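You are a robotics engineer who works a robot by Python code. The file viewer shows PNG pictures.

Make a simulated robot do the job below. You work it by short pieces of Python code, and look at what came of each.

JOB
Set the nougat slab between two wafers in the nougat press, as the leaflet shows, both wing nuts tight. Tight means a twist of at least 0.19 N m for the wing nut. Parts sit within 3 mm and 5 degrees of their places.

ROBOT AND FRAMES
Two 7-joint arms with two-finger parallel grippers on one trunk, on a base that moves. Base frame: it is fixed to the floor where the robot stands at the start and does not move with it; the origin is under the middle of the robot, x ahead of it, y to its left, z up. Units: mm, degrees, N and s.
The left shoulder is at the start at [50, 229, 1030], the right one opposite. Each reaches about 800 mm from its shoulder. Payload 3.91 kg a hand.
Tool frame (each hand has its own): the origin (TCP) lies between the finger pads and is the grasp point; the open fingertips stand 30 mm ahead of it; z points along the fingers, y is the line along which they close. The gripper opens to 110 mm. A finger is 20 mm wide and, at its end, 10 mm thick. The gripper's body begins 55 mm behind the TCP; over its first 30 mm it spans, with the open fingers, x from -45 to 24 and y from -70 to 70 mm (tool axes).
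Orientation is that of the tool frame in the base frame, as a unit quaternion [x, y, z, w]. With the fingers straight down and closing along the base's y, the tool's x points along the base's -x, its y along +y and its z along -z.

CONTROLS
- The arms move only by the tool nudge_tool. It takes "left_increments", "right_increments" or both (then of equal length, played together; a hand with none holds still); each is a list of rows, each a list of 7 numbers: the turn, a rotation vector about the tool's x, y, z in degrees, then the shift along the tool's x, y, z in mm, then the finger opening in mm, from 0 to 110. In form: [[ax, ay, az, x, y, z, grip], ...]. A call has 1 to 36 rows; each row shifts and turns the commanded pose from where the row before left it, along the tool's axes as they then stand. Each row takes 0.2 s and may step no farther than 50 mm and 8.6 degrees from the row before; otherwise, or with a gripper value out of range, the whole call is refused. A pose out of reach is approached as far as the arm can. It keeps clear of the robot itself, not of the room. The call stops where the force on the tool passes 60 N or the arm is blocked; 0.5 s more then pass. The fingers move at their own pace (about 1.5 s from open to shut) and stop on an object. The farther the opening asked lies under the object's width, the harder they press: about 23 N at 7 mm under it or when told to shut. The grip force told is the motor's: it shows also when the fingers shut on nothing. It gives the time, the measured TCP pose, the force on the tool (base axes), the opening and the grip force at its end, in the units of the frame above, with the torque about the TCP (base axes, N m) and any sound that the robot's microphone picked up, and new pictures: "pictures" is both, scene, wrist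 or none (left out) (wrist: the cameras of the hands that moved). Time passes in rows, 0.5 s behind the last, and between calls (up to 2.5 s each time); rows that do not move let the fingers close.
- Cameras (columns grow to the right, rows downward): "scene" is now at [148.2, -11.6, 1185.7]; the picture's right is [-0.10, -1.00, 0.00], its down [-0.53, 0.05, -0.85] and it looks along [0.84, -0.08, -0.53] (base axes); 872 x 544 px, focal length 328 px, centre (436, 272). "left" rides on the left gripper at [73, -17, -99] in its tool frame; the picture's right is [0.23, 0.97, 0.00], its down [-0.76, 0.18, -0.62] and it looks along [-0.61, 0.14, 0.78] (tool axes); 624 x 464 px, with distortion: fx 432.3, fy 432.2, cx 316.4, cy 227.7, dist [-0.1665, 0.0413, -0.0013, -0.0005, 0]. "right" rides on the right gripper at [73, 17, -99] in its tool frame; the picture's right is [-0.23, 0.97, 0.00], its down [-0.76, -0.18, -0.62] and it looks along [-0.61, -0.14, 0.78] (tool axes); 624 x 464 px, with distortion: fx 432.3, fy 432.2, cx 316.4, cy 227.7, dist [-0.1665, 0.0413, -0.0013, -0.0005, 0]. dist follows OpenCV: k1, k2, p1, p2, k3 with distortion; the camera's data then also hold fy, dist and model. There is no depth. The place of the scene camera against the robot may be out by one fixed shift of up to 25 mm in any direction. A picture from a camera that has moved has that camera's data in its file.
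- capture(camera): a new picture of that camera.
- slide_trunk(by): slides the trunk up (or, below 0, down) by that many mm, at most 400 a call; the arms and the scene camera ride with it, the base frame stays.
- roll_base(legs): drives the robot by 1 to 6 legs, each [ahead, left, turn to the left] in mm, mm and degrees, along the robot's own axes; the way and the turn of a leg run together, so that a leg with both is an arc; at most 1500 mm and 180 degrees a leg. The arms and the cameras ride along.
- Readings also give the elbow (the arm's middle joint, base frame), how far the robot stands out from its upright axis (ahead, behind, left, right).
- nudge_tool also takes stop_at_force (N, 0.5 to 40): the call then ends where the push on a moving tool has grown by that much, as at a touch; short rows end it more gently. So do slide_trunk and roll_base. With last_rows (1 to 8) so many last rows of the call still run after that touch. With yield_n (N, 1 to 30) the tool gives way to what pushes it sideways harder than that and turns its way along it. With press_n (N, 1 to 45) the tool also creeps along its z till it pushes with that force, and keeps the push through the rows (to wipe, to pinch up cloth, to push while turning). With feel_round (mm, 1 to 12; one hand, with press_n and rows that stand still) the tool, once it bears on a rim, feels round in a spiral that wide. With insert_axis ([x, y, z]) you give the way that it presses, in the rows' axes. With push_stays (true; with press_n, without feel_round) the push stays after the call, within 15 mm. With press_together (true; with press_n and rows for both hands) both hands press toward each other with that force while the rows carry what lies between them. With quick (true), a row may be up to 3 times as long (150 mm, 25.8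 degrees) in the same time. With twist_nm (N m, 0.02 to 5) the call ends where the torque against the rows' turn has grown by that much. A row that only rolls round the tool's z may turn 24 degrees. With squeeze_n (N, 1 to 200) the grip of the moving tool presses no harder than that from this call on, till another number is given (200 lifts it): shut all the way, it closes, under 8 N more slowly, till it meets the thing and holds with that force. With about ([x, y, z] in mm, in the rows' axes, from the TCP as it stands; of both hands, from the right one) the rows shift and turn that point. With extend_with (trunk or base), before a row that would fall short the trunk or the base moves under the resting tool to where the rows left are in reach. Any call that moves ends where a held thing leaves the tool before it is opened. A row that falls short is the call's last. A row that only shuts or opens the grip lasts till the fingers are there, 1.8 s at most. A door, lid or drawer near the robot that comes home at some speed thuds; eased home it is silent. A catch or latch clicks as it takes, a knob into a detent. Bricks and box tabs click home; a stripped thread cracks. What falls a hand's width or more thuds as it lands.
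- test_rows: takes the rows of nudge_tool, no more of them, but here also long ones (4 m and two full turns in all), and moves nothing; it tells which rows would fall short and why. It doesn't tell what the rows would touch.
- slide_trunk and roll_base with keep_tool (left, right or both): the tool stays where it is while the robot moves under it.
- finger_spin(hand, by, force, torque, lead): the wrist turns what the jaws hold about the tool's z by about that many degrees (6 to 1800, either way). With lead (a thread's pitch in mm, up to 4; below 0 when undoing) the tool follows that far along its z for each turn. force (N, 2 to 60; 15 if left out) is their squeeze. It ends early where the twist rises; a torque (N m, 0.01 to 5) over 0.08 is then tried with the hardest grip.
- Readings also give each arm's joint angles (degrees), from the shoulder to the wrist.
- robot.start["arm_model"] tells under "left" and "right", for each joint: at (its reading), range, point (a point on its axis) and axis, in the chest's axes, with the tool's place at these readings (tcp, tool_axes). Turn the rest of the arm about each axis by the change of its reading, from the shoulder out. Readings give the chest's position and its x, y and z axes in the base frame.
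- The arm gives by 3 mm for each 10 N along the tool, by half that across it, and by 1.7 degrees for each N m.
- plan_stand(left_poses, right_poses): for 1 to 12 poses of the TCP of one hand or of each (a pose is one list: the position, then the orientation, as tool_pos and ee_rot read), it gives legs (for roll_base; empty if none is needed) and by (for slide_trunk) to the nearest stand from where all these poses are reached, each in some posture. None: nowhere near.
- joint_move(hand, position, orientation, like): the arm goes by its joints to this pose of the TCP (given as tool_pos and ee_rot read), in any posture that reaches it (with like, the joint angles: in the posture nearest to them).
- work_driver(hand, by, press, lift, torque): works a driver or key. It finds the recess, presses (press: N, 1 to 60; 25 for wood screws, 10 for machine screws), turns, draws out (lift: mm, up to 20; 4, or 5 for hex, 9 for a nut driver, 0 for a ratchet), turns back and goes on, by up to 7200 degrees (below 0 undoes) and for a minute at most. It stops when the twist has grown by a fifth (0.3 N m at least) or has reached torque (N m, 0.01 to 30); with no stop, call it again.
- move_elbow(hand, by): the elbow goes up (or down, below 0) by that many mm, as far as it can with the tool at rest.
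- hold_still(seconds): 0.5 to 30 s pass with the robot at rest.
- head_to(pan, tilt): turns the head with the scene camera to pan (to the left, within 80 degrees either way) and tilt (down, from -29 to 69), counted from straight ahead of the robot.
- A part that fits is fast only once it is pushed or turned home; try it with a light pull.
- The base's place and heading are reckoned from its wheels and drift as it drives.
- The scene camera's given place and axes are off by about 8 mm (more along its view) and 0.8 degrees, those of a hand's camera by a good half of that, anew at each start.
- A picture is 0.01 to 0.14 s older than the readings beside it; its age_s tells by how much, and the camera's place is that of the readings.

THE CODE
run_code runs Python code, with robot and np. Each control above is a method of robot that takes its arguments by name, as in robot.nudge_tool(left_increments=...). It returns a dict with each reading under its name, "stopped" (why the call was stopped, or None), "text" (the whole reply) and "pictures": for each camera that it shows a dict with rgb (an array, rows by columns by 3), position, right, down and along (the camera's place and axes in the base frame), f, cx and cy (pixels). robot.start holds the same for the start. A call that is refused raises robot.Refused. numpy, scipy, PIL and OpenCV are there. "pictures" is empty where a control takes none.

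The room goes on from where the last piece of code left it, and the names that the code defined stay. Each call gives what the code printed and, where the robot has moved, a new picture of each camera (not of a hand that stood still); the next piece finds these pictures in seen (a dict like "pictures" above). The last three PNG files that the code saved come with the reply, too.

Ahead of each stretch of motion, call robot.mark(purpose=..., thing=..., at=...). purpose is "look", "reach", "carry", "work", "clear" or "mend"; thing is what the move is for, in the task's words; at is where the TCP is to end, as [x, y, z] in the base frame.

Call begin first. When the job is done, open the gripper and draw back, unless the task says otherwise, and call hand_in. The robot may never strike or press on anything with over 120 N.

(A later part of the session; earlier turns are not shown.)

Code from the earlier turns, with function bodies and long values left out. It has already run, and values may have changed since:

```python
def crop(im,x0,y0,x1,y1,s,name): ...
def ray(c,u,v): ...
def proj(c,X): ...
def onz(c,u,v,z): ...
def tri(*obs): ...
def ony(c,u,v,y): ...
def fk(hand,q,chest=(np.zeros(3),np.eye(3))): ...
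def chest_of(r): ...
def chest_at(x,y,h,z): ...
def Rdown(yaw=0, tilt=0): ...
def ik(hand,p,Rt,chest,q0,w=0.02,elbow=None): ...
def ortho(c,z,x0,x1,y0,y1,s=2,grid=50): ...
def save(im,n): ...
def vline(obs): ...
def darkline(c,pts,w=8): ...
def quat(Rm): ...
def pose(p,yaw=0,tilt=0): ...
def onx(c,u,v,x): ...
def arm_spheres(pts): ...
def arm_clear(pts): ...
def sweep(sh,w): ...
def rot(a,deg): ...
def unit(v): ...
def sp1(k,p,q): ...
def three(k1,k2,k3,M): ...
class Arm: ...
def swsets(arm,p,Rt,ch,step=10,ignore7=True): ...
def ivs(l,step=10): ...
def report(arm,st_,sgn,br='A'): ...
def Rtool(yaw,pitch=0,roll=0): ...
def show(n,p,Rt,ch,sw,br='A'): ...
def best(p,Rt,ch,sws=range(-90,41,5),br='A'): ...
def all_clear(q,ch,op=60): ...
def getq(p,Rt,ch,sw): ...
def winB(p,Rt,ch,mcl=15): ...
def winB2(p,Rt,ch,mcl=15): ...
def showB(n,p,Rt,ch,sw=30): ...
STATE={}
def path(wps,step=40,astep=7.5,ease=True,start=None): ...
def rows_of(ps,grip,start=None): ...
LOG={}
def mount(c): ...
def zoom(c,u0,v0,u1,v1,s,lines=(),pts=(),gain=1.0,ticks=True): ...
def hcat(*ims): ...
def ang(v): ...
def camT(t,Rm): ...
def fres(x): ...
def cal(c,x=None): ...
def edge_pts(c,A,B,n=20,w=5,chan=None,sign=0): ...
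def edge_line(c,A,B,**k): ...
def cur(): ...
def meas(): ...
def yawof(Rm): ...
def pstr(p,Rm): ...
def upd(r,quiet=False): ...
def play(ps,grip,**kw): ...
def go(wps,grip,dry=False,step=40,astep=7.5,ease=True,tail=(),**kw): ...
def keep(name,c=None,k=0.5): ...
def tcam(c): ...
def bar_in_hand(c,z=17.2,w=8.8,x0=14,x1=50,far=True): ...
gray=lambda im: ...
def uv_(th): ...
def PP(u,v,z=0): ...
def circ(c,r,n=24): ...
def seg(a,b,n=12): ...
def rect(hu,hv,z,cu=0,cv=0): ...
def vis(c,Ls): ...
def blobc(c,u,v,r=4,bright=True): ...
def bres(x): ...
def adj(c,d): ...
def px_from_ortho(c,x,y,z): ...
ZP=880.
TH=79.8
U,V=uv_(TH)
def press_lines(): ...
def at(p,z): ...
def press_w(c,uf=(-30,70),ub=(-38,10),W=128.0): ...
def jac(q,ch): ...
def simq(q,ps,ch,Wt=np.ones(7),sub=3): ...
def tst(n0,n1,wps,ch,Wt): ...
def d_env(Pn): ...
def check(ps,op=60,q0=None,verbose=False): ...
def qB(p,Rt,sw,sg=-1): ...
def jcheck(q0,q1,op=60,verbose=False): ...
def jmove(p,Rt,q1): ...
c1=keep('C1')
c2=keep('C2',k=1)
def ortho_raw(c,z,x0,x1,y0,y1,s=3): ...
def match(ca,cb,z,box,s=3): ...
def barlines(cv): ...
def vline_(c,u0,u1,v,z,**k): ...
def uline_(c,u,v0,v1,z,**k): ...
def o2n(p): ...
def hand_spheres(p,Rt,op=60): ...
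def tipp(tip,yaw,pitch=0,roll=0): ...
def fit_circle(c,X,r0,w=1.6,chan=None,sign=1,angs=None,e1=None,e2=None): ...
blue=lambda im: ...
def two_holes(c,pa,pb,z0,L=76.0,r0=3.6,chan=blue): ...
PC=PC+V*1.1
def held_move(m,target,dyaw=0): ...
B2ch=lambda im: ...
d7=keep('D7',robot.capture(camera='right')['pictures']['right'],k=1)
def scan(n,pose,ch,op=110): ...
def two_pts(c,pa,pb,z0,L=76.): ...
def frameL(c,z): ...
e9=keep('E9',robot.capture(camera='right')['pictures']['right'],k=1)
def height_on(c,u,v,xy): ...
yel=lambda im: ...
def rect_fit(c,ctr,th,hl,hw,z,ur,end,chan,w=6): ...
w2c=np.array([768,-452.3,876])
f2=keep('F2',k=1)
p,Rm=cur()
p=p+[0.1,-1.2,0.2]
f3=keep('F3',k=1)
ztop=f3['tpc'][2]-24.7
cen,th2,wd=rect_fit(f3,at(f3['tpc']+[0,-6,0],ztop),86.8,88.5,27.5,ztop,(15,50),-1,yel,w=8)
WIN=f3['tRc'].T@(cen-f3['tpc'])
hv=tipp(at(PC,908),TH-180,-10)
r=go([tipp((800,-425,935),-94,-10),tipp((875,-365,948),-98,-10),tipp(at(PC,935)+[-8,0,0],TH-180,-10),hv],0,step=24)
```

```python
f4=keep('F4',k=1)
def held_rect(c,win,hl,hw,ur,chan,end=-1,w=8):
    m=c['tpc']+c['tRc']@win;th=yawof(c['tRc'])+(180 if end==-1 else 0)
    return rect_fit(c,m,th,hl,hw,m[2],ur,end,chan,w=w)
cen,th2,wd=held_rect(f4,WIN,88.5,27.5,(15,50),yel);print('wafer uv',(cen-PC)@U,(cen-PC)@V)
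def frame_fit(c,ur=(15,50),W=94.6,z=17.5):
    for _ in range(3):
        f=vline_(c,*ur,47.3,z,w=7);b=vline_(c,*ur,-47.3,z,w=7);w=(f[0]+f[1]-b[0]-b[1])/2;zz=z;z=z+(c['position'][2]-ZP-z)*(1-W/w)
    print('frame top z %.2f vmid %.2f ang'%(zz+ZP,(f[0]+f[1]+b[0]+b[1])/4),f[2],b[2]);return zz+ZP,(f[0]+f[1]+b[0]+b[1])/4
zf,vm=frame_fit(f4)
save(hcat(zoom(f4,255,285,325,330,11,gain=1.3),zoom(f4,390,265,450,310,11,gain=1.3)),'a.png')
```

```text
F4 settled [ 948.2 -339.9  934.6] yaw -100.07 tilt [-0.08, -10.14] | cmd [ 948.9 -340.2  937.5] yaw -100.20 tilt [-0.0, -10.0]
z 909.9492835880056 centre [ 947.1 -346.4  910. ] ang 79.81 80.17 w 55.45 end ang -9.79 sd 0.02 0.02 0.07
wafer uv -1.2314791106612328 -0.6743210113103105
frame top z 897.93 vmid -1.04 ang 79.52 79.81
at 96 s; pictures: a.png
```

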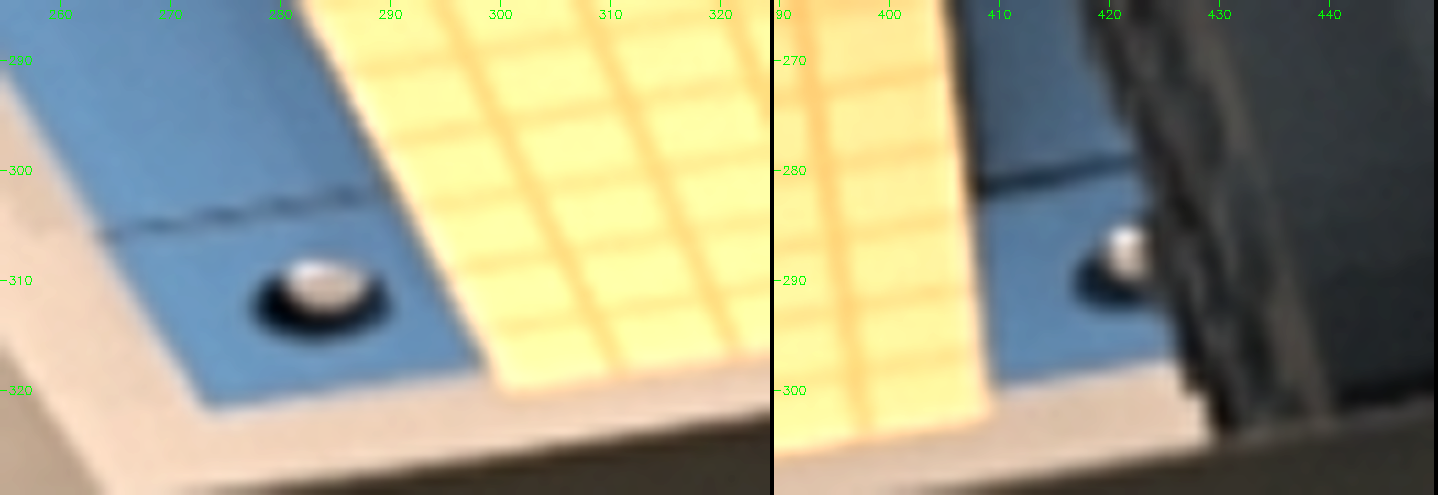

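```python
def uvz(c,u,v,z): X=onz(c,u,v,z);return np.round([(X-PC)@U,(X-PC)@V],2).tolist()
for z in(zf-0.6,zf,zf+0.6):
    print(round(z,1),'outer',uvz(f4,273.5,321.7,z),uvz(f4,415,298.9,z),'gap',uvz(f4,276,304,z),uvz(f4,415,280.3,z),'hole',uvz(f4,283.7,311.7,z),'pin',uvz(f4,284.2,310.4,z-0.9))
for z in(909.4,910,910.6): print(z,'wafer end',uvz(f4,300,320.5,z),uvz(f4,409.3,302.2,z))
# the frame width measured with the pin-based scale in the steep views
for c,n,z,ur in((d7,'d7',None,(-85,-45)),(e9,'e9',897.5,(62,86))):
    if z is None: z=two_holes(c,(213.7,197.7),(421.8,156.2),897)[0][2]
    f=vline_(c,*ur,47.3,z-ZP,w=7);b=vline_(c,*ur,-47.3,z-ZP,w=7);print(n,z,f,b)
```

```text
897.3 outer [-108.81, -48.78] [-108.24, 31.44] gap [-90.94, -41.83] [-89.99, 32.26] hole [-99.79, -40.12] pin [-99.98, -39.9]
897.9 outer [-107.79, -48.45] [-107.23, 31.38] gap [-90.01, -41.54] [-89.07, 32.19] hole [-98.82, -39.84] pin [-99.01, -39.62]
898.5 outer [-106.78, -48.13] [-106.21, 31.31] gap [-89.08, -41.25] [-88.14, 32.12] hole [-97.85, -39.56] pin [-98.05, -39.33]
909.4 wafer end [-91.1, -28.88] [-90.13, 27.18]
910 wafer end [-90.07, -28.63] [-89.1, 27.13]
910.6 wafer end [-89.04, -28.37] [-88.08, 27.08]
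holes (array([ 893. , -434.6,  898.5]), 3.64, 0.04) (array([ 967.8, -447.6,  898.5]), 3.59, 0.03) mid [ 930.4 -441.1  898.5] ang 170.14
d7 898.4603490226438 [47.26, 47.3, 79.73, 0.03] [-46.82, -46.77, 79.73, 0.02]
e9 897.5 [45.89, 45.9, 79.78, 0.02] [-48.53, -48.56, 79.88, 0.02]
at 96 s; pictures: none, as the robot has not moved
```

```python
pt,Rt=held_move(cen,cen+1.4*U-0.35*V+[0,0,-3.3],-0.25)
p,Rm=cur()
robot.mark(purpose='carry',thing='wafer',at=[float(a) for a in pt])
r=play([((p+pt)/2,Rt),(pt,Rt)],0)
```

```text
t 97.0 | meas [ 945.4 -337.7  932.1] yaw -100.68 tilt [-0.13, -10.09] F [1.1, -0.1, -0.2] T [0.0, 0.02, -0.03] open 54.8 gf 3.2
  q [ -51.  137.  -66.  102. -131.  -30.   44.] el [858.4, -140.4, 1350.7] sw -33 cl [221. 141.  99. 214.] chz 1223.1
   right joints allow a turn about the tool's z of: [140.0, -240.0]
at 97 s; pictures: scene
```

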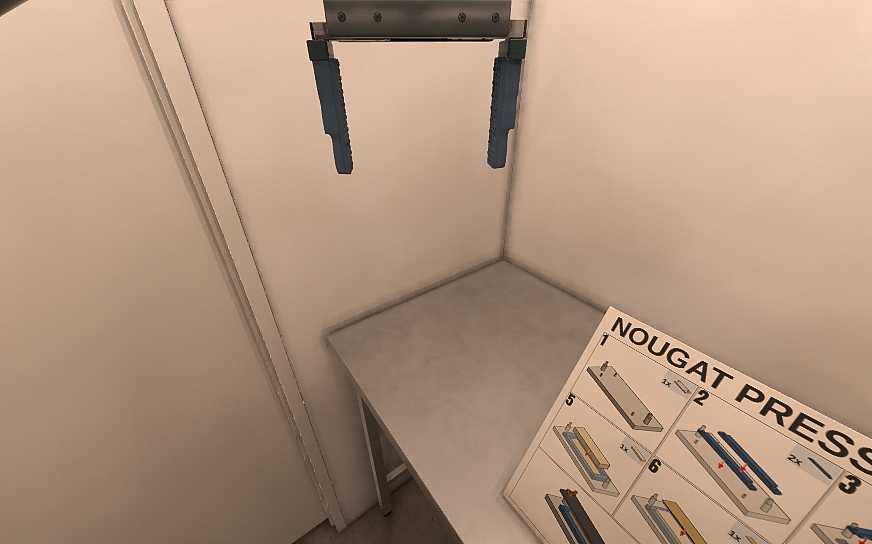

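```python
f5=keep('F5',robot.capture(camera='right')['pictures']['right'],k=1)
WIN=WIN+f4['tRc'].T@[0,0,0.4]
cen,th2,wd=held_rect(f5,WIN,88.6,27.5,(15,50),yel);print('wafer uv',(cen-PC)@U,(cen-PC)@V)
zf,vm=frame_fit(f5,W=94.3)
print('outer',uline_(f5,-107.5,-45,-34,zf-ZP,w=5,n=10),uline_(f5,-107.5,30,35,zf-ZP,w=5,n=6))
print('far v',vline_(f5,-100,-70,-47.3,zf-ZP))
save(hcat(zoom(f5,255,285,325,335,11,gain=1.3),zoom(f5,390,265,450,315,11,gain=1.3)),'a.png')
```

```text
F5 settled [ 948.3 -339.3  933.2] yaw -100.46 tilt [-0.16, -10.13] | cmd [ 948.2 -338.5  931.3] yaw -100.32 tilt [-0.08, -10.14]
z 908.9092617473043 centre [ 947.3 -344.6  908.9] ang 79.41 79.53 w 55.14 end ang -10.66 sd 0.02 0.02 0.13
wafer uv 0.5382341858346441 -0.7746619633517731
frame top z 898.44 vmid -0.24 ang 79.54 79.88
outer [-107.61, -107.61, -10.2, 0.0] [-107.13, -107.01, -8.81, 0.05]
far v [-47.55, -47.18, 79.1, 0.05]
at 97 s; pictures: a.png
```

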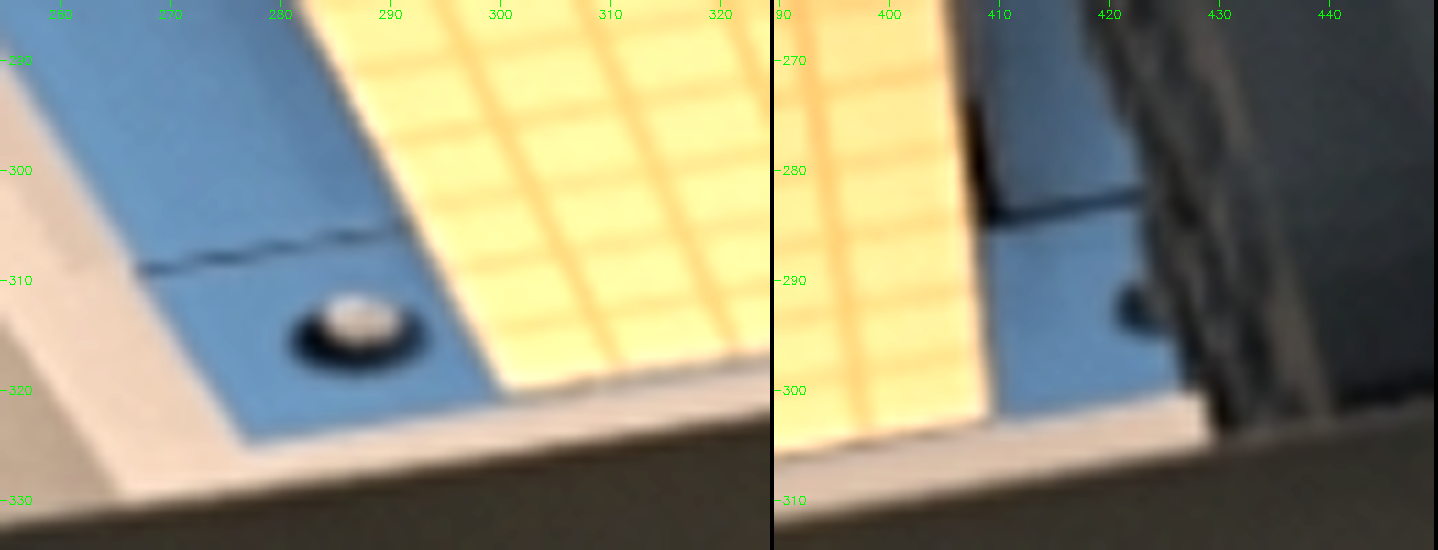

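```python
p,Rm=cur()
r=play([(p,Rm)],[63])
```

```text
t 97.6 | meas [ 946.6 -338.5  932.1] yaw -100.68 tilt [-0.13, -10.09] F [-1.1, 0.5, -0.2] T [0.02, 0.0, 0.01] open 62.7 gf 0.1
  q [ -51.  137.  -66.  102. -131.  -30.   44.] el [859.5, -135.8, 1351.8] sw -33 cl [222. 141.  99. 214.] chz 1223.1
   right joints allow a turn about the tool's z of: [140.0, -240.0]
at 98 s; pictures: scene, right
```

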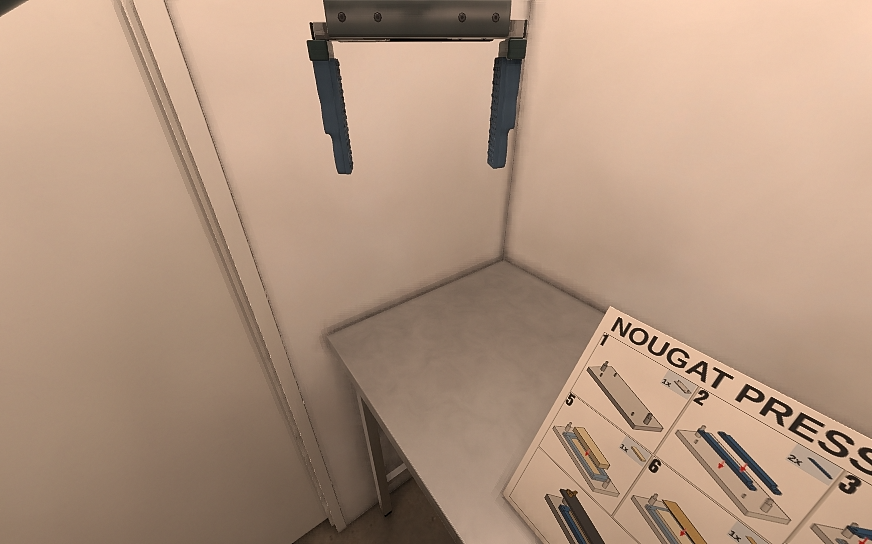

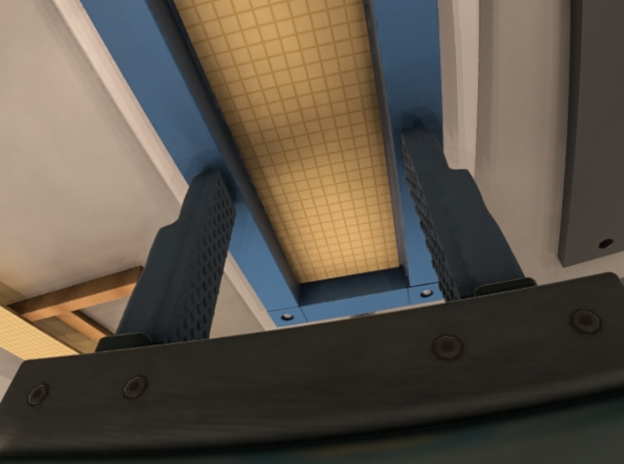

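```python
f6=keep('F6',k=1)
for z in(883,885,887): rect_fit(f6,at(PC,z),79.7,88.6,27.5,z,(-75,60),-1,yel,w=6)
nc=np.array([1012.6,-115,883.5]);yn=-11.3
p,Rm=cur()
up=(p+[3,0,58],Rtool(-97,-8))
qa=check(path([(p+[0,0,20],Rm),up]),70)[-1]
hv=tipp(at(nc,945)+[-35,7,0],yn,-10);gp=tipp(at(nc,877),yn,-10)
for sw in(25,40):
    q1=qB(*hv,sw,1);jcheck(qa,q1,75,verbose=sw==40)
    q2=check(path([tipp(at(nc,897),yn,-10),gp],start=hv),72,q0=q1)[-1]
    q3=check(path([tipp(at(nc,900),yn,-10),tipp((1000,-140,960),-25,-10),tipp((965,-290,965),-85,-10),tipp(PP(0,0,55),-100.2,-10),tipp(PP(0,0,21),-100.2,-10)],start=gp),55,q0=q2)[-1]
```

```text
F6 settled [ 948.1 -337.4  932.8] yaw -100.57 tilt [-0.07, -10.12] | cmd [ 948.3 -339.3  933.2] yaw -100.46 tilt [-0.16, -10.13]
z 883 centre [ 945.9 -346.8  883. ] ang 79.74 79.02 w 55.09 end ang -10.66 sd 0.34 0.04 0.05
z 885 centre [ 946.9 -344.1  885. ] ang 79.11 80.13 w 56.14 end ang -10.66 sd 0.03 1.58 0.04
z 887 centre [ 948.1 -341.5  887. ] ang 78.93 81.06 w 56.69 end ang -10.59 sd 0.05 1.09 0.05
rows 2 hand [196. 126. 124.] arm [216. 139. 109.] margins [ 17.   4.  73.  40.  31.  77. 128.] end q [ -45.  143.  -74.  104. -133.  -38.   41.] sw -34 maxstep 5.0
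joint path clear [197.  78.  86.  56.] dev 64 lowest 952 tilt 20 q1 [ -18.  132.  -34.  112.  -69.   29. -102.]
rows 5 hand [399.  98.  97.] arm [271. 125.  99.] margins [ 33.  17. 114.  34.  91.  85.  67.] end q [ -33.  122.  -25.  100.  -73.   27. -102.] sw 26 maxstep 5.0
rows 16 hand [194.  98. 111.] arm [218. 125.  97.] margins [37. 12. 73. 35. 93. 81. 67.] end q [ -8. 125. -73. 101. -38.  26. -67.] sw 6 maxstep 8.0
[ 951. -337.  991.] -97 [197. 126. 121. 103.]
[ 970. -317.  972.] -87 [214. 114. 112.  81.]
[ 987. -296.  958.] -78 [227. 101. 106.  64.]
[1000. -274.  949.] -71 [243.  91. 100.  52.]
[1009. -251.  943.] -63 [262.  84.  97.  46.]
[1014. -229.  941.] -56 [282.  83.  94.  44.]
[1015. -205.  941.] -49 [275.  85.  92.  46.]
[1010. -181.  944.] -41 [260.  90.  91.  51.]
[1002. -157.  951.] -32 [246. 100.  92.  60.]
[ 989. -132.  961.] -22 [233. 114.  93.  72.]
[ 972. -107.  974.] -11 [221. 133.  86.  87.]
joint path clear [197.  83.  86.  44.] dev 67 lowest 940 tilt 20 q1 [ -7. 122. -34. 112. -81.  42. -96.]
rows 5 hand [399.  98.  97.] arm [220. 125.  79.] margins [ 47.  27. 114.  34.  75.  73.  72.] end q [-19. 109. -25. 100. -89.  42. -98.] sw 45 maxstep 4.0
rows 16 hand [194.  98. 111.] arm [187. 125.  90.] margins [50. 15. 70. 35. 78. 72. 72.] end q [  3. 123. -77. 101. -52.  31. -58.] sw 15 maxstep 6.0
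at 98 s; pictures: none, as the robot has not moved
```

```python
_d0=d_env
def d_env(Pn):
    D_=_d0(Pn);Pn=np.atleast_2d(Pn);u=(Pn-PC)@U;v=(Pn-PC)@V;z=Pn[:,2]
    dp=np.hypot(np.maximum(0,np.hypot(np.abs(u)-131.5,v)-8),np.maximum(0,z-932))
    df=np.sqrt(np.maximum(0,np.abs(u)-108)**2+np.maximum(0,np.abs(v)-47)**2+np.maximum(0,z-FTOP)**2)
    D_[:,3]=np.minimum(D_[:,3],np.minimum(dp,df));return D_
FTOP=898
up=(p+[8,-5,88],Rtool(-97,-8))
qa=check(path([(p+[0,0,20],Rm),up]),70)[-1]
hv=tipp(at(nc,975)+[-45,9,0],yn,-10)
for sw in(25,32):
    q1=qB(*hv,sw,1);jcheck(qa,q1,75)
    q2=check(path([tipp(at(nc,897),yn,-10),gp],start=hv),72,q0=q1)[-1]
go([(p+[0,0,20],Rm),up],72,step=30,dry=True)
```

```text
rows 5 hand [192. 121. 122.] arm [211. 134. 104.] margins [ 16.   1.  69.  40.  29.  72. 127.] end q [ -44.  146.  -78.  103. -135.  -43.   42.] sw -36 maxstep 4.0
joint path clear [192.  68.  63.  25.] dev 76 lowest 981 tilt 23 q1 [ -13.  136.  -35.  115.  -64.   31. -105.]
rows 5 hand [399.  98.  78.] arm [271. 125. 100.] margins [ 32.  13. 112.  32.  93.  84.  65.] end q [ -34.  124.  -25.  100.  -71.   26. -103.] sw 24 maxstep 7.0
joint path clear [192.  70.  63.  19.] dev 76 lowest 974 tilt 23 q1 [  -8.  131.  -35.  115.  -71.   37. -101.]
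rows 5 hand [399.  98.  78.] arm [245. 125.  93.] margins [ 38.  18. 113.  32.  84.  78.  69.] end q [ -28.  117.  -24.  100.  -80.   33. -100.] sw 33 maxstep 6.0
rows 5 hand [192. 121. 122.] arm [211. 134. 104.] margins [ 16.   1.  69.  40.  29.  72. 127.] end q [ -44.  146.  -78.  103. -135.  -43.   42.] sw -36 maxstep 4.0
TEST: every row is in reach
at 98 s; pictures: scene
```

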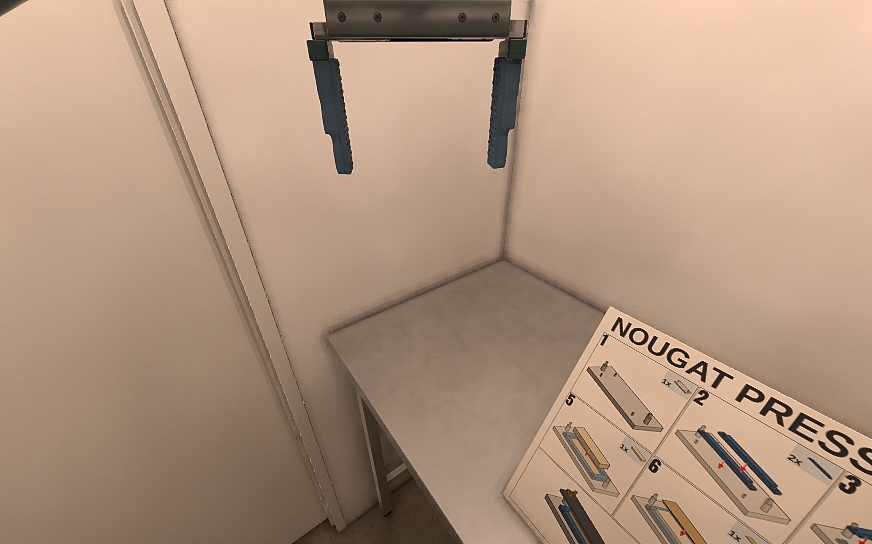

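```python
robot.mark(purpose='clear',thing='wafer',at=[float(a) for a in up[0]])
r=go([(p+[0,0,20],Rm),up],72,step=30)
if r and not r['stopped']:
    LOG['F7']=dict(robot.capture(camera='right')['pictures']['right'])
    q1=qB(*hv,25,1);jcheck(np.array(STATE['right_joint angles']),q1,72)
    robot.mark(purpose='reach',thing='nougat slab',at=[float(a) for a in hv[0]])
    r=jmove(*hv,q1)
    save(hcat(LOG['F7']['rgb'],ortho(f6,884,890,1010,-460,-250,s=4,grid=0)),'a.png')
```

```text
rows 5 hand [192. 121. 122.] arm [211. 134. 104.] margins [ 16.   1.  69.  40.  29.  72. 127.] end q [ -44.  146.  -78.  103. -135.  -43.   42.] sw -36 maxstep 4.0
t 99.0 | meas [ 954.3 -342.8 1022.6] yaw -97.13 tilt [0.29, -8.31] F [-0.5, 0.9, 0.2] T [-0.02, -0.04, -0.03] open 71.7 gf 0.0
  q [ -44.  146.  -79.  103. -136.  -43.   42.] el [829.2, -120.6, 1394.7] sw -36 cl [211. 134. 127. 244.] chz 1220.3
   right joints allow a turn about the tool's z of: [130.0, -230.0]
joint path clear [191.  67.  63.  28.] dev 78 lowest 982 tilt 24 q1 [ -13.  136.  -35.  115.  -63.   32. -106.]
t 102.4 | meas [ 961.8 -106.2 1004.5] yaw -11.20 tilt [-0.17, -10.02] F [0.1, -0.6, -0.2] T [0.02, -0.04, 0.02] open 71.7 gf 0.0
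  q [ -11.  135.  -35.  115.  -66.   33. -103.] el [799.0, -242.4, 1424.1] sw 27 cl [260. 172. 100. 236.] chz 1220.8
at 102 s; pictures: scene, right, a.png
```

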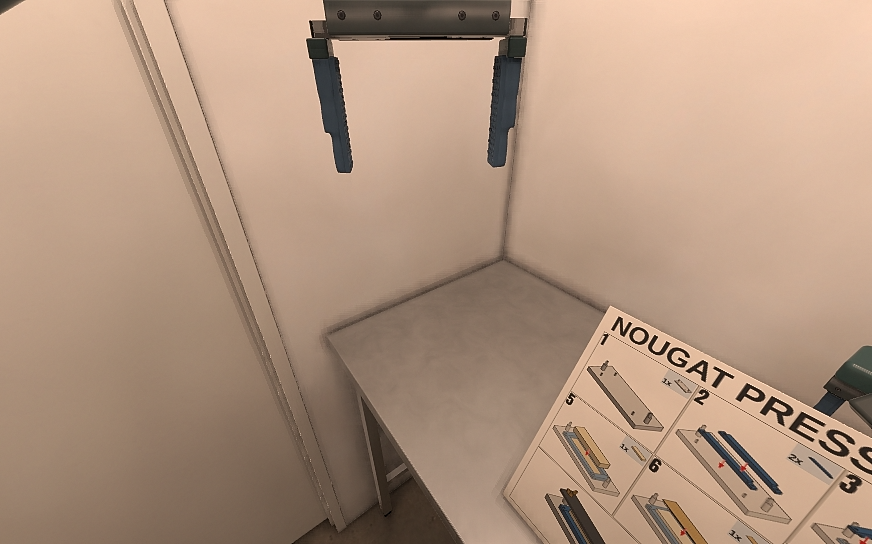

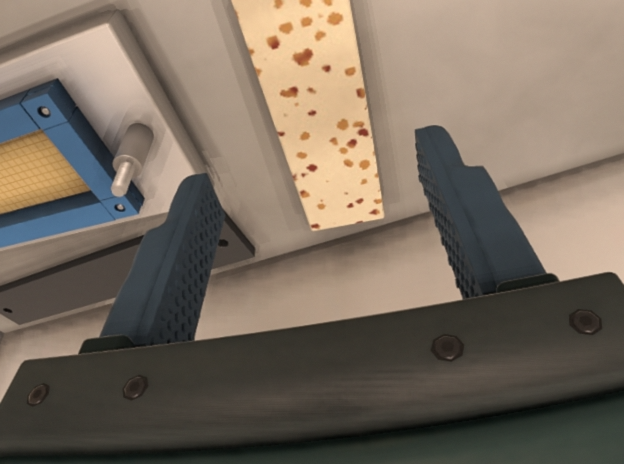

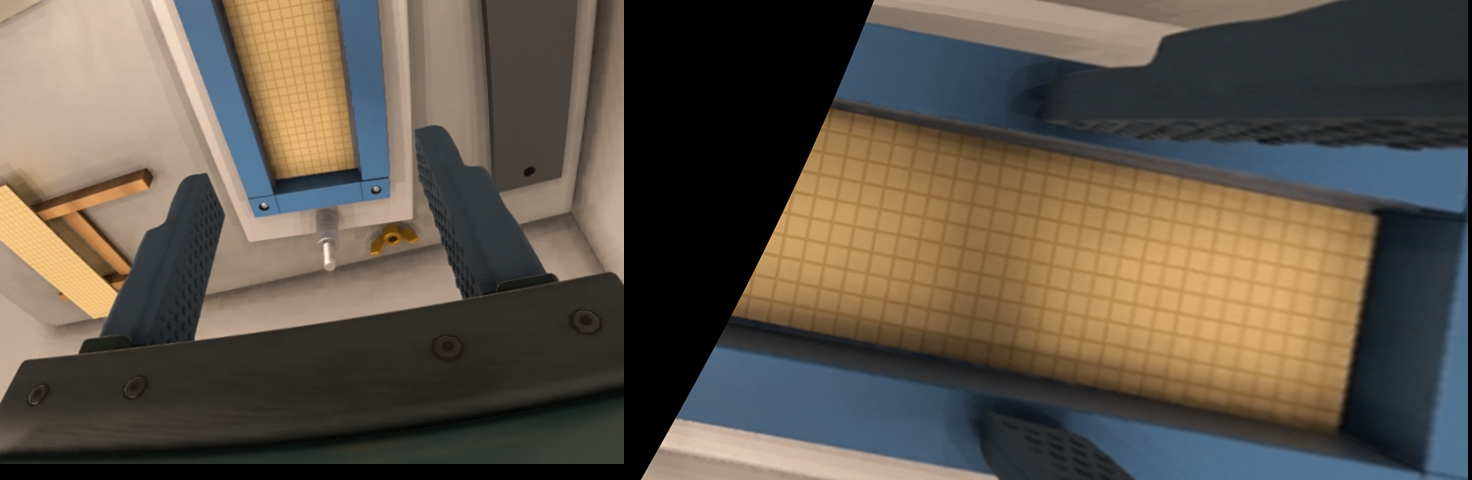

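```python
g1=keep('G1',k=1)
cream=lambda im:im[...,1]
for z in(882,884,886): cen,th2,wd=rect_fit(g1,nc,-11.3,86.7,26.5,z,(-50,78),1,cream,w=7)
print('near corners from C1',onz(c1,67.5,30,883.5),onz(c1,192,26,883.5),'far',onz(g1,311.5,230.5,883.5),onz(g1,384.5,218,883.5))
print('blob tri',tri((c1,*blobc(c1,138,121,r=9,bright=False)),(g1,*blobc(g1,303,57,r=9,bright=False)),(c2,*blobc(c2,67,223,r=13,bright=False))))
f7=cal(LOG['F7'])
save(hcat(zoom(f7,520,130,624,290,6,gain=1.3),zoom(g1,0,270,70,370,9,gain=1.3)),'a.png')
```

```text
G1 settled [ 963.9 -105.6 1004.7] yaw -11.17 tilt [-0.05, -10.0] | cmd [ 962.5 -105.  1004.5] yaw -11.30 tilt [-0.0, -10.0]
z 882 centre [1014.5 -117.   882. ] ang -11.76 -11.68 w 53.74 end ang -101.25 sd 0.05 0.06 0.0
z 884 centre [1012.3 -116.4  884. ] ang -11.79 -11.65 w 53.18 end ang -101.28 sd 0.06 0.06 0.0
z 886 centre [1010.2 -115.8  886. ] ang -11.79 -11.66 w 52.69 end ang -101.22 sd 0.05 0.06 0.04
near corners from C1 [ 922.9 -123.2  883.5] [933.  -69.8 883.5] far [1092.1 -160.   883.5] [1103.4 -108.   883.5]
blob tri (array([ 969.7, -108.4,  882.7]), [0.4, 0.2, 0.2])
at 102 s; pictures: a.png
```

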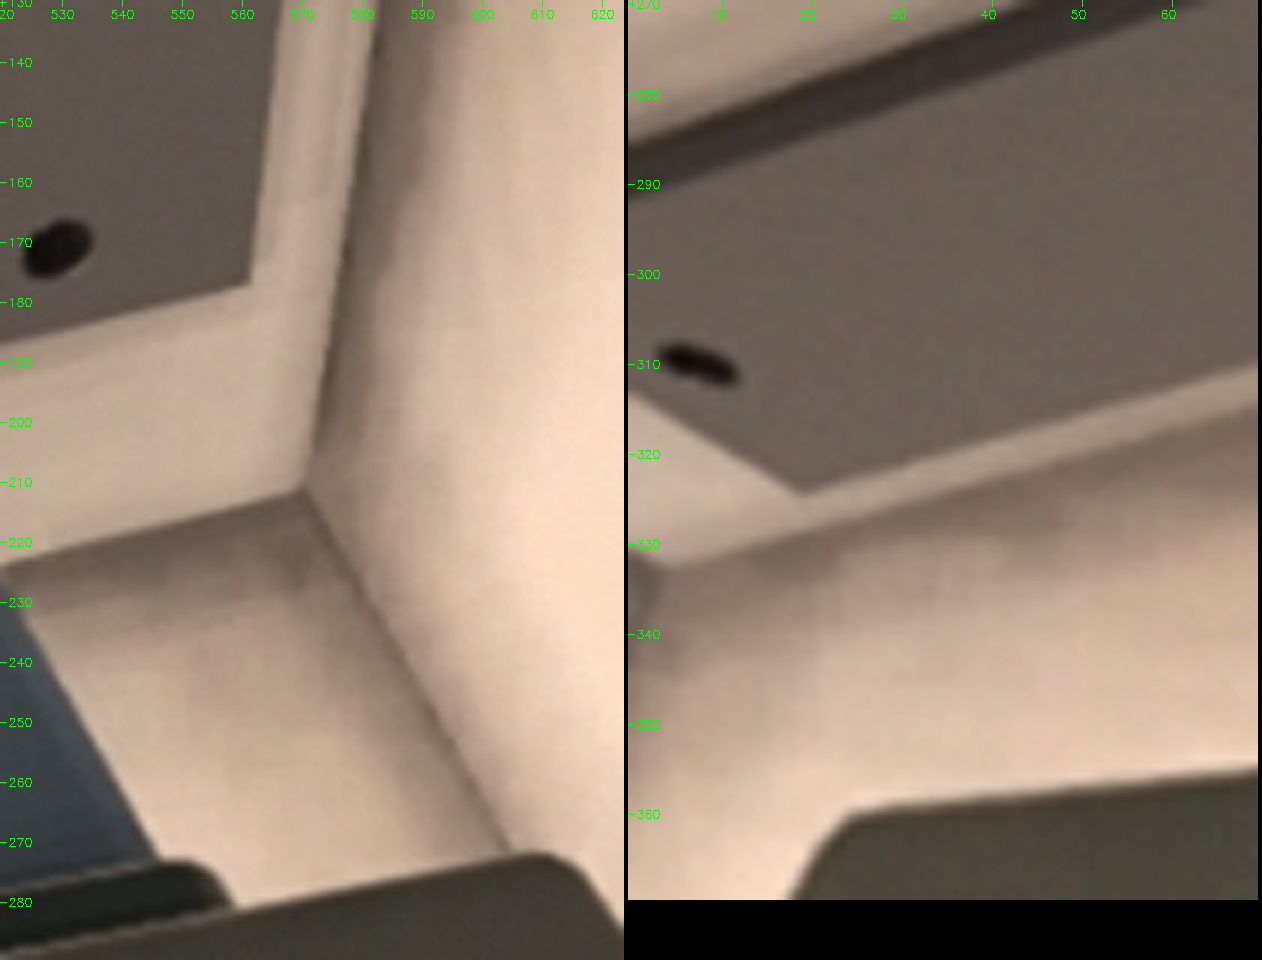

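```python
nc=np.array([1013.2,-116.2,883.]);yn=-11.72
gp=tipp(at(nc,876.3),yn,-10)
robot.mark(purpose='reach',thing='nougat slab',at=[float(a) for a in gp[0]])
r=go([tipp(at(nc,900)+[-4,1,0],yn,-10),gp],68,step=22)
```

```text
rows 8 hand [398.  97.  71.] arm [260. 124.  97.] margins [ 34.  14. 112.  31.  90.  81.  67.] end q [ -32.  121.  -25.  100.  -74.   28. -102.] sw 27 maxstep 4.0
t 104.3 | meas [1005.5 -113.3  905.9] yaw -11.75 tilt [0.03, -9.81] F [-1.0, 0.7, -1.2] T [-0.01, 0.01, 0.0] open 67.8 gf 0.1
  q [ -32.  121.  -25.  100.  -74.   28. -102.] el [859.0, -229.6, 1345.5] sw 27 cl [275. 125.  98. 142.] chz 1222.2
   right joints allow a turn about the tool's z of: [360.0, -70.0]
at 104 s; pictures: scene, right
```

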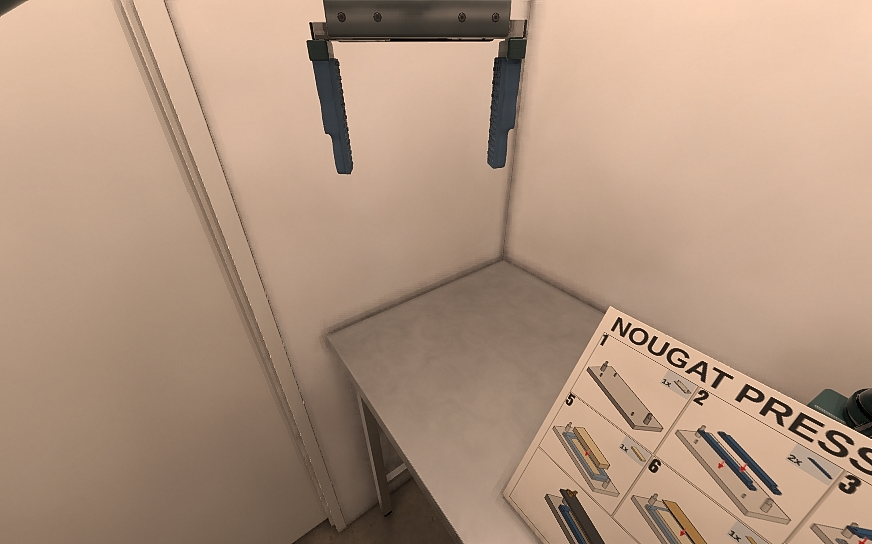

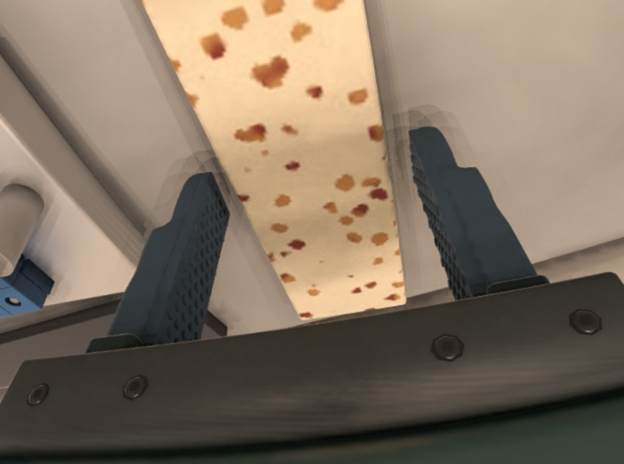

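```python
g2=keep('G2',k=1)
for z in(882,883,884): cen,th2,wd=rect_fit(g2,nc,yn,86.7,26.6,z,(-45,75),1,cream,w=7)
print('tip',g2['tpc']+30*g2['tRc'][:,2])
print('blob',onz(g2,*blobc(g2,271,72,r=19,bright=False),883),onz(g1,*blobc(g1,303,57,r=11,bright=False),883))
```

```text
G2 settled [1006.1 -113.   906.1] yaw -11.69 tilt [0.08, -9.71] | cmd [1008.1 -115.1  905.8] yaw -11.72 tilt [-0.0, -10.0]
z 882 centre [1012.4 -115.1  882. ] ang -11.71 -11.72 w 53.03 end ang -99.67 sd 0.25 0.09 0.27
z 883 centre [1010.7 -114.5  883. ] ang -11.78 -11.72 w 52.63 end ang -98.39 sd 0.2 0.11 0.28
z 884 centre [1009.1 -113.9  884. ] ang -11.76 -11.72 w 52.22 end ang -99.34 sd 0.11 0.14 0.32
tip [1011.  -114.1  876.5]
blob [ 967.7 -106.4  883. ] [ 969.7 -108.6  883. ]
at 104 s; pictures: none, as the robot has not moved
```

```python
p,Rm=cur();un,vn=uv_(yn);p=p+3.0*un+0.6*vn+[0,0,-1.6]
r=play([(p,Rm),(p,Rm)],[61,0],squeeze_n=14)
if 49<r['right_opening']<56:
    LOG['G3']=dict(robot.capture(camera='right')['pictures']['right'])
    robot.mark(purpose='carry',thing='nougat slab',at=[float(a) for a in tipp(PP(0,0,21),TH-180,-10)[0]])
    r=play([(p+[0,0,2],Rm),(p+[0,0,6],Rm),(p+[-1,0,12],Rm),(p+[-2,0,16],Rm)],0)
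```

```text
t 105.5 | meas [1009.7 -114.   904.1] yaw -11.74 tilt [0.14, -9.82] F [-1.6, -0.7, 0.4] T [0.04, -0.19, 0.03] open 53.7 gf 13.9
  q [ -33.  121.  -24.   99.  -74.   29. -102.] el [857.7, -227.7, 1341.2] sw 27 cl [274. 122.  96. 140.] chz 1222.2
   right joints allow a turn about the tool's z of: [360.0, -70.0]
t 106.6 | meas [1007.4 -115.4  920.6] yaw -11.75 tilt [0.03, -9.81] F [0.3, 0.5, -2.7] T [-0.02, -0.05, -0.04] open 53.7 gf 13.7
  q [ -28.  122.  -27.  100.  -72.   30. -104.] el [849.4, -230.4, 1350.7] sw 28 cl [269. 123. 103. 153.] chz 1222.2
   right joints allow a turn about the tool's z of: [350.0, -70.0]
at 107 s; pictures: scene, right
```

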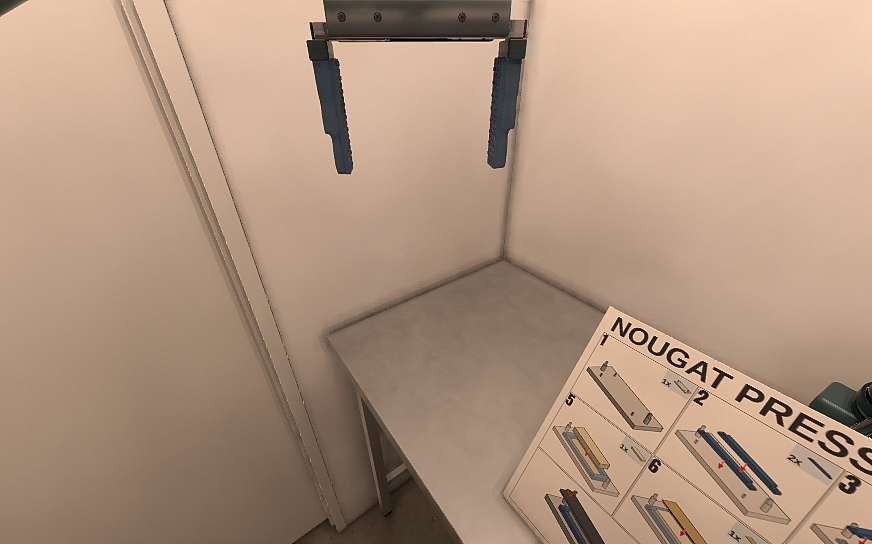

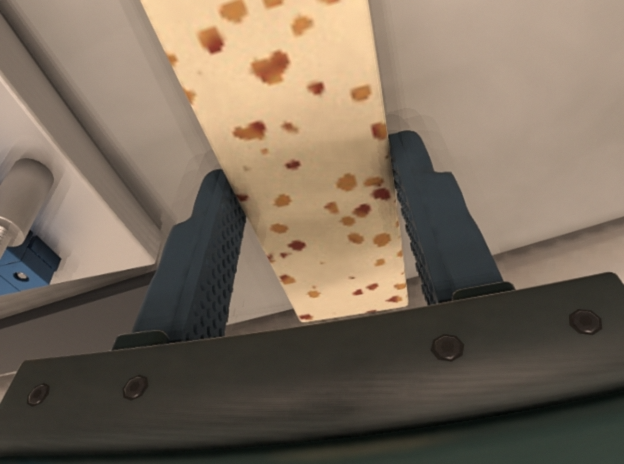

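```python
g4=keep('G4',k=1);g3=LOG['G3']
print('shift px',[np.round(np.subtract(blobc(g4,*a,r=rr,bright=False),blobc(g3,*a,r=rr,bright=False)),1).tolist() for a,rr in(((316,88),8),((297,245),7),((372,287),4))])
for dz_ in(21.5,22.5,23.5):
    m=g4['tpc']+[0,0,-dz_]+4*un;cen,th2,wd=rect_fit(g4,m,yn,87.3,27,m[2],(-45,-15),1,cream,w=7);print('   in tool',g4['tRc'].T@(cen-g4['tpc']))
hv=tipp(at(PC,925),TH-180,-10)
r=go([tipp((1008,-120,925),yn,-10),tipp((995,-150,965),-28,-10),tipp((962,-290,968),-85,-10),tipp(at(PC,948),TH-180,-10),hv],0,step=24,astep=6)
```

```text
G4 settled [1009.5 -114.7  920.1] yaw -11.69 tilt [0.12, -9.68] | cmd [1006.9 -114.2  920.5] yaw -11.69 tilt [0.08, -9.71]
shift px [[0.0, 0.1], [0.0, -0.0], [-0.0, -0.1]]
z 898.5709865629727 centre [1012.8 -115.3  898.6] ang -11.78 -11.91 w 53.52 end ang -101.83 sd 0.03 0.02 0.05
   in tool [ 0.4  0.2 21.7]
z 897.5709865629727 centre [1014.3 -116.1  897.6] ang -11.75 -13.32 w 53.84 end ang -101.82 sd 0.03 0.27 0.04
   in tool [-1.1 -0.3 23. ]
z 896.5709865629727 centre [1016.  -116.3  896.6] ang -11.75 -11.87 w 54.50 end ang -101.82 sd 0.03 0.02 0.05
   in tool [-2.6 -0.1 24.3]
rows 20 hand [194.  97. 106.] arm [215. 124. 105.] margins [40. 11. 72. 34. 93. 80. 66.] end q [ -5. 129. -74. 103. -38.  30. -68.] sw 8 maxstep 5.0
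t 111.2 | meas [ 944.9 -341.5  954.8] yaw -100.20 tilt [-0.22, -9.76] F [-0.6, -0.4, -2.0] T [0.02, -0.02, 0.01] open 53.7 gf 13.4
  q [ -4. 129. -75. 104. -38.  29. -68.] el [797.1, -283.8, 1398.1] sw 7 cl [213. 144. 103. 181.] chz 1222.4
   right joints allow a turn about the tool's z of: [320.0, -120.0]
at 111 s; pictures: scene, right
```

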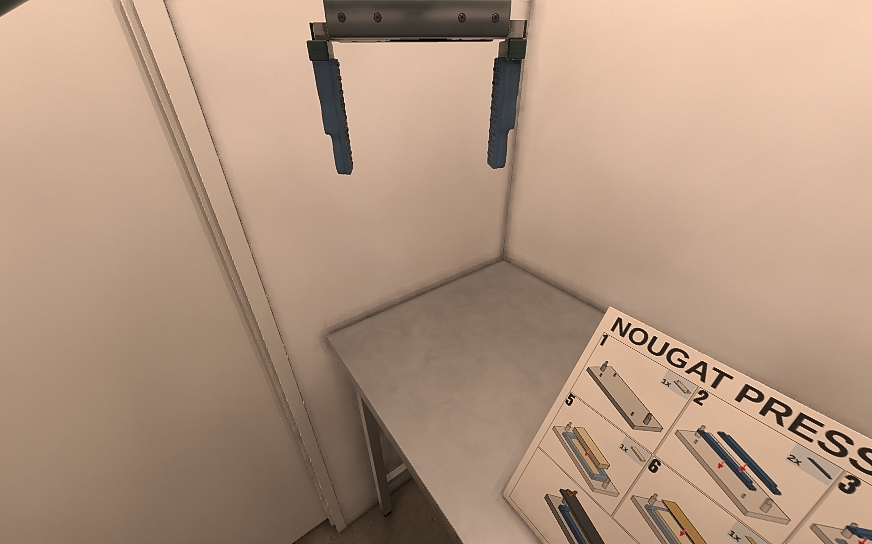

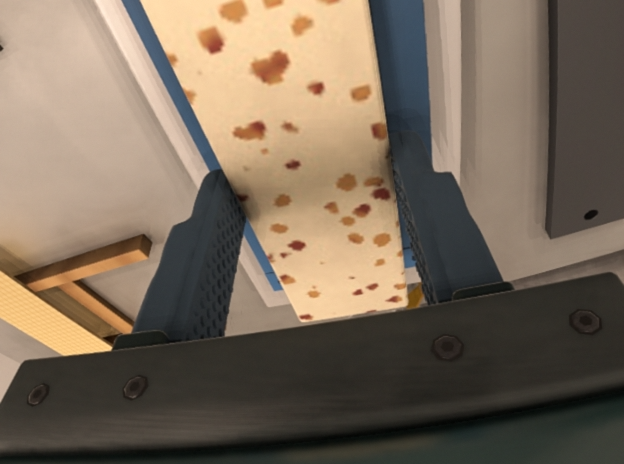

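```python
g5=keep('G5',k=1);NIN=np.array([-0.7,0,22.6])
cen,th2,wd=held_rect(g5,NIN,87.3,27,(15,45),cream,w=7);print('slab uv',(cen-PC)@U,(cen-PC)@V)
zf,vm=frame_fit(g5,W=94.3,ur=(10,45))
for z in (zf,):print('outer corner',uvz(g5,274,292,z),'gap',uvz(g5,268,273.5,z),uvz(g5,406,249,z),'base corner',uvz(g5,268,307,z-15.5))
save(hcat(zoom(g5,245,255,305,320,11,gain=1.3),zoom(g5,390,235,440,300,11,gain=1.3)),'a.png')
```

```text
G5 settled [ 946.8 -342.6  954.4] yaw -100.16 tilt [-0.28, -9.74] | cmd [ 948.9 -340.2  954.5] yaw -100.20 tilt [-0.0, -10.0]
z 932.1985692109562 centre [ 946.3 -347.2  932.2] ang 79.76 79.87 w 53.91 end ang -10.7 sd 0.02 0.02 0.07
slab uv -2.171507004648968 -1.3339016168034097
frame top z 897.99 vmid -1.10 ang 79.53 79.82
outer corner [-108.32, -48.68] gap [-89.76, -46.42] [-89.58, 30.29] base corner [-146.96, -65.23]
at 111 s; pictures: a.png
```

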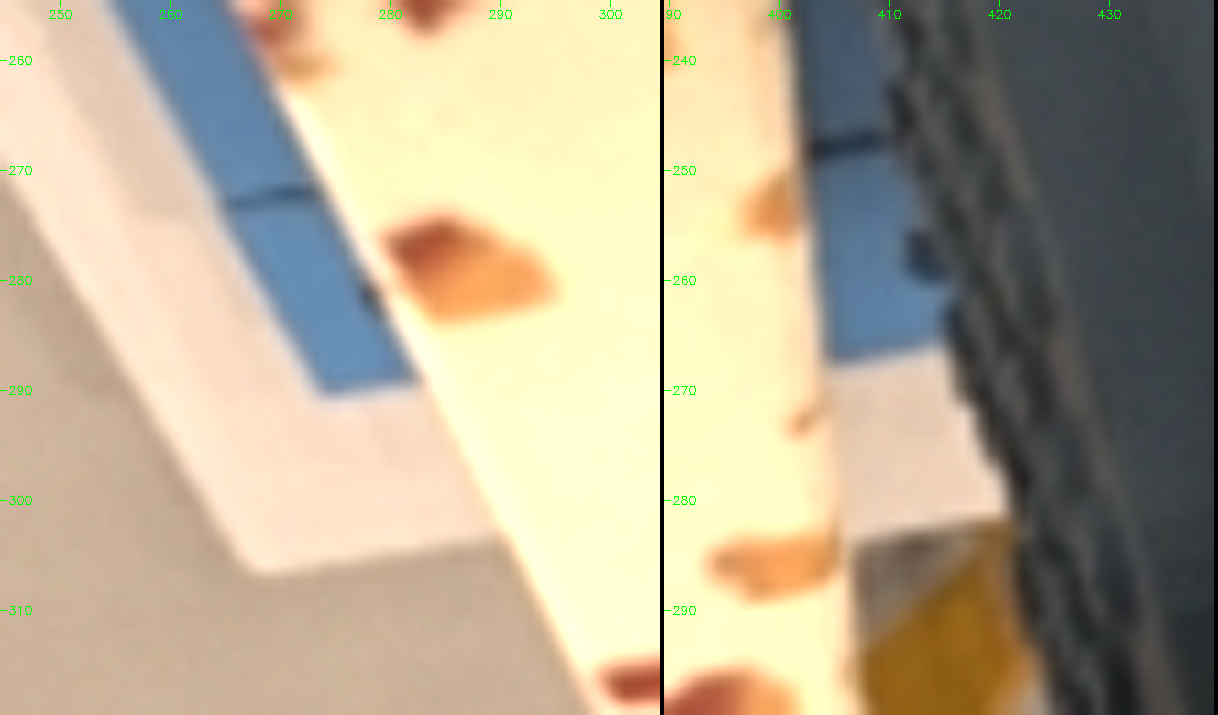

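```python
pt,Rt=held_move(cen,cen+2.8*U+0.2*V+[0,0,-8.5],-0.1);p,Rm=cur()
r=play([(p+(pt-p)*k,Rt) for k in(0.35,0.8,1)],0)
```

```text
t 112.0 | meas [ 948.3 -338.5  946. ] yaw -100.53 tilt [-0.25, -9.75] F [-0.2, -0.5, -3.0] T [0.06, 0.02, 0.0] open 53.7 gf 13.3
  q [ -5. 128. -74. 103. -39.  28. -67.] el [806.4, -285.0, 1392.6] sw 7 cl [214. 141. 101. 171.] chz 1222.4
   right joints allow a turn about the tool's z of: [320.0, -120.0]
at 112 s; pictures: scene, right
```

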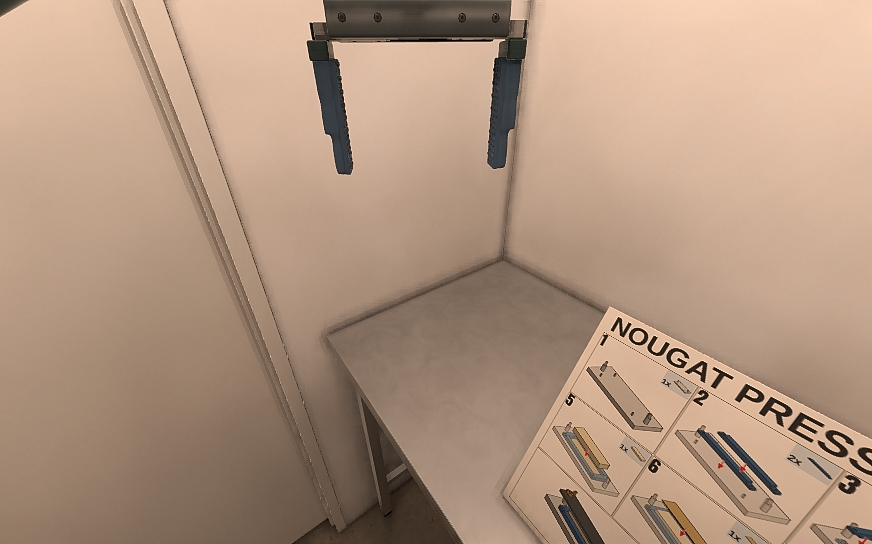

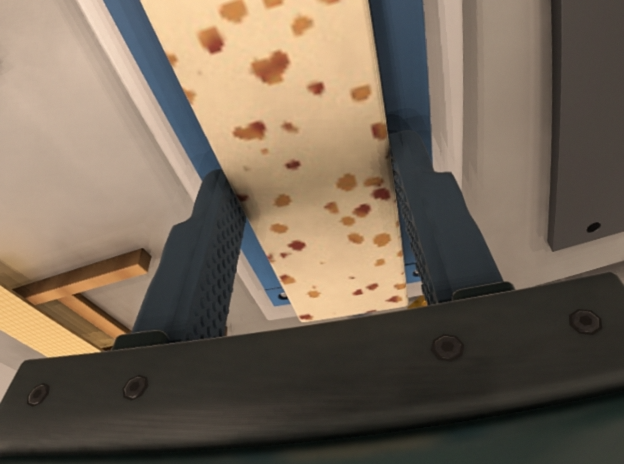

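```python
g6=keep('G6',k=1)
cen,th2,wd=held_rect(g6,NIN,87.3,27,(15,45),cream,w=7);print('slab uv',(cen-PC)@U,(cen-PC)@V)
zf,vm=frame_fit(g6,W=94.3,ur=(10,45))
print('outer',uline_(g6,-107,-46,-38,zf-ZP,w=5,n=8),uline_(g6,-107,31,37,zf-ZP,w=5,n=8))
```

```text
G6 settled [ 949.5 -338.2  947.9] yaw -100.56 tilt [-0.21, -9.67] | cmd [ 947.5 -339.9  945.9] yaw -100.26 tilt [-0.28, -9.74]
z 925.7000868910966 centre [ 948.7 -343.4  925.7] ang 79.37 79.44 w 53.94 end ang -4.34 sd 0.03 0.02 1.31
slab uv 1.9412624732557742 0.3871805069461856
frame top z 899.47 vmid -0.92 ang 79.3 79.71
outer [-105.5, -106.04, -14.06, 0.1] [-105.17, -105.17, -10.23, 0.0]
at 112 s; pictures: none, as the robot has not moved
```

```python
t_=cen+0.7*U-0.7*V
ps=[held_move(cen,t_+[0,0,-z],0.2) for z in (1,3,6,9,12,14.5,17,19.5)]
r=play(ps,0,stop_at_force=4)
```

```text
t 113.7 | meas [ 946.5 -338.8  936.9] yaw -100.11 tilt [-0.2, -9.59] F [0.2, 0.3, -1.3] T [0.04, 0.0, -0.02] open 53.7 gf 13.7
  q [ -6. 126. -74. 103. -40.  27. -66.] el [815.0, -283.5, 1388.9] sw 7 cl [215. 143.  97. 161.] chz 1222.3
   right joints allow a turn about the tool's z of: [320.0, -120.0] | stopped in row 6 (right hand): the force on the tool changed by as much as was asked; the commanded pose now lies on the row's line, as far along as the tool got
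at 114 s; pictures: scene, right
```

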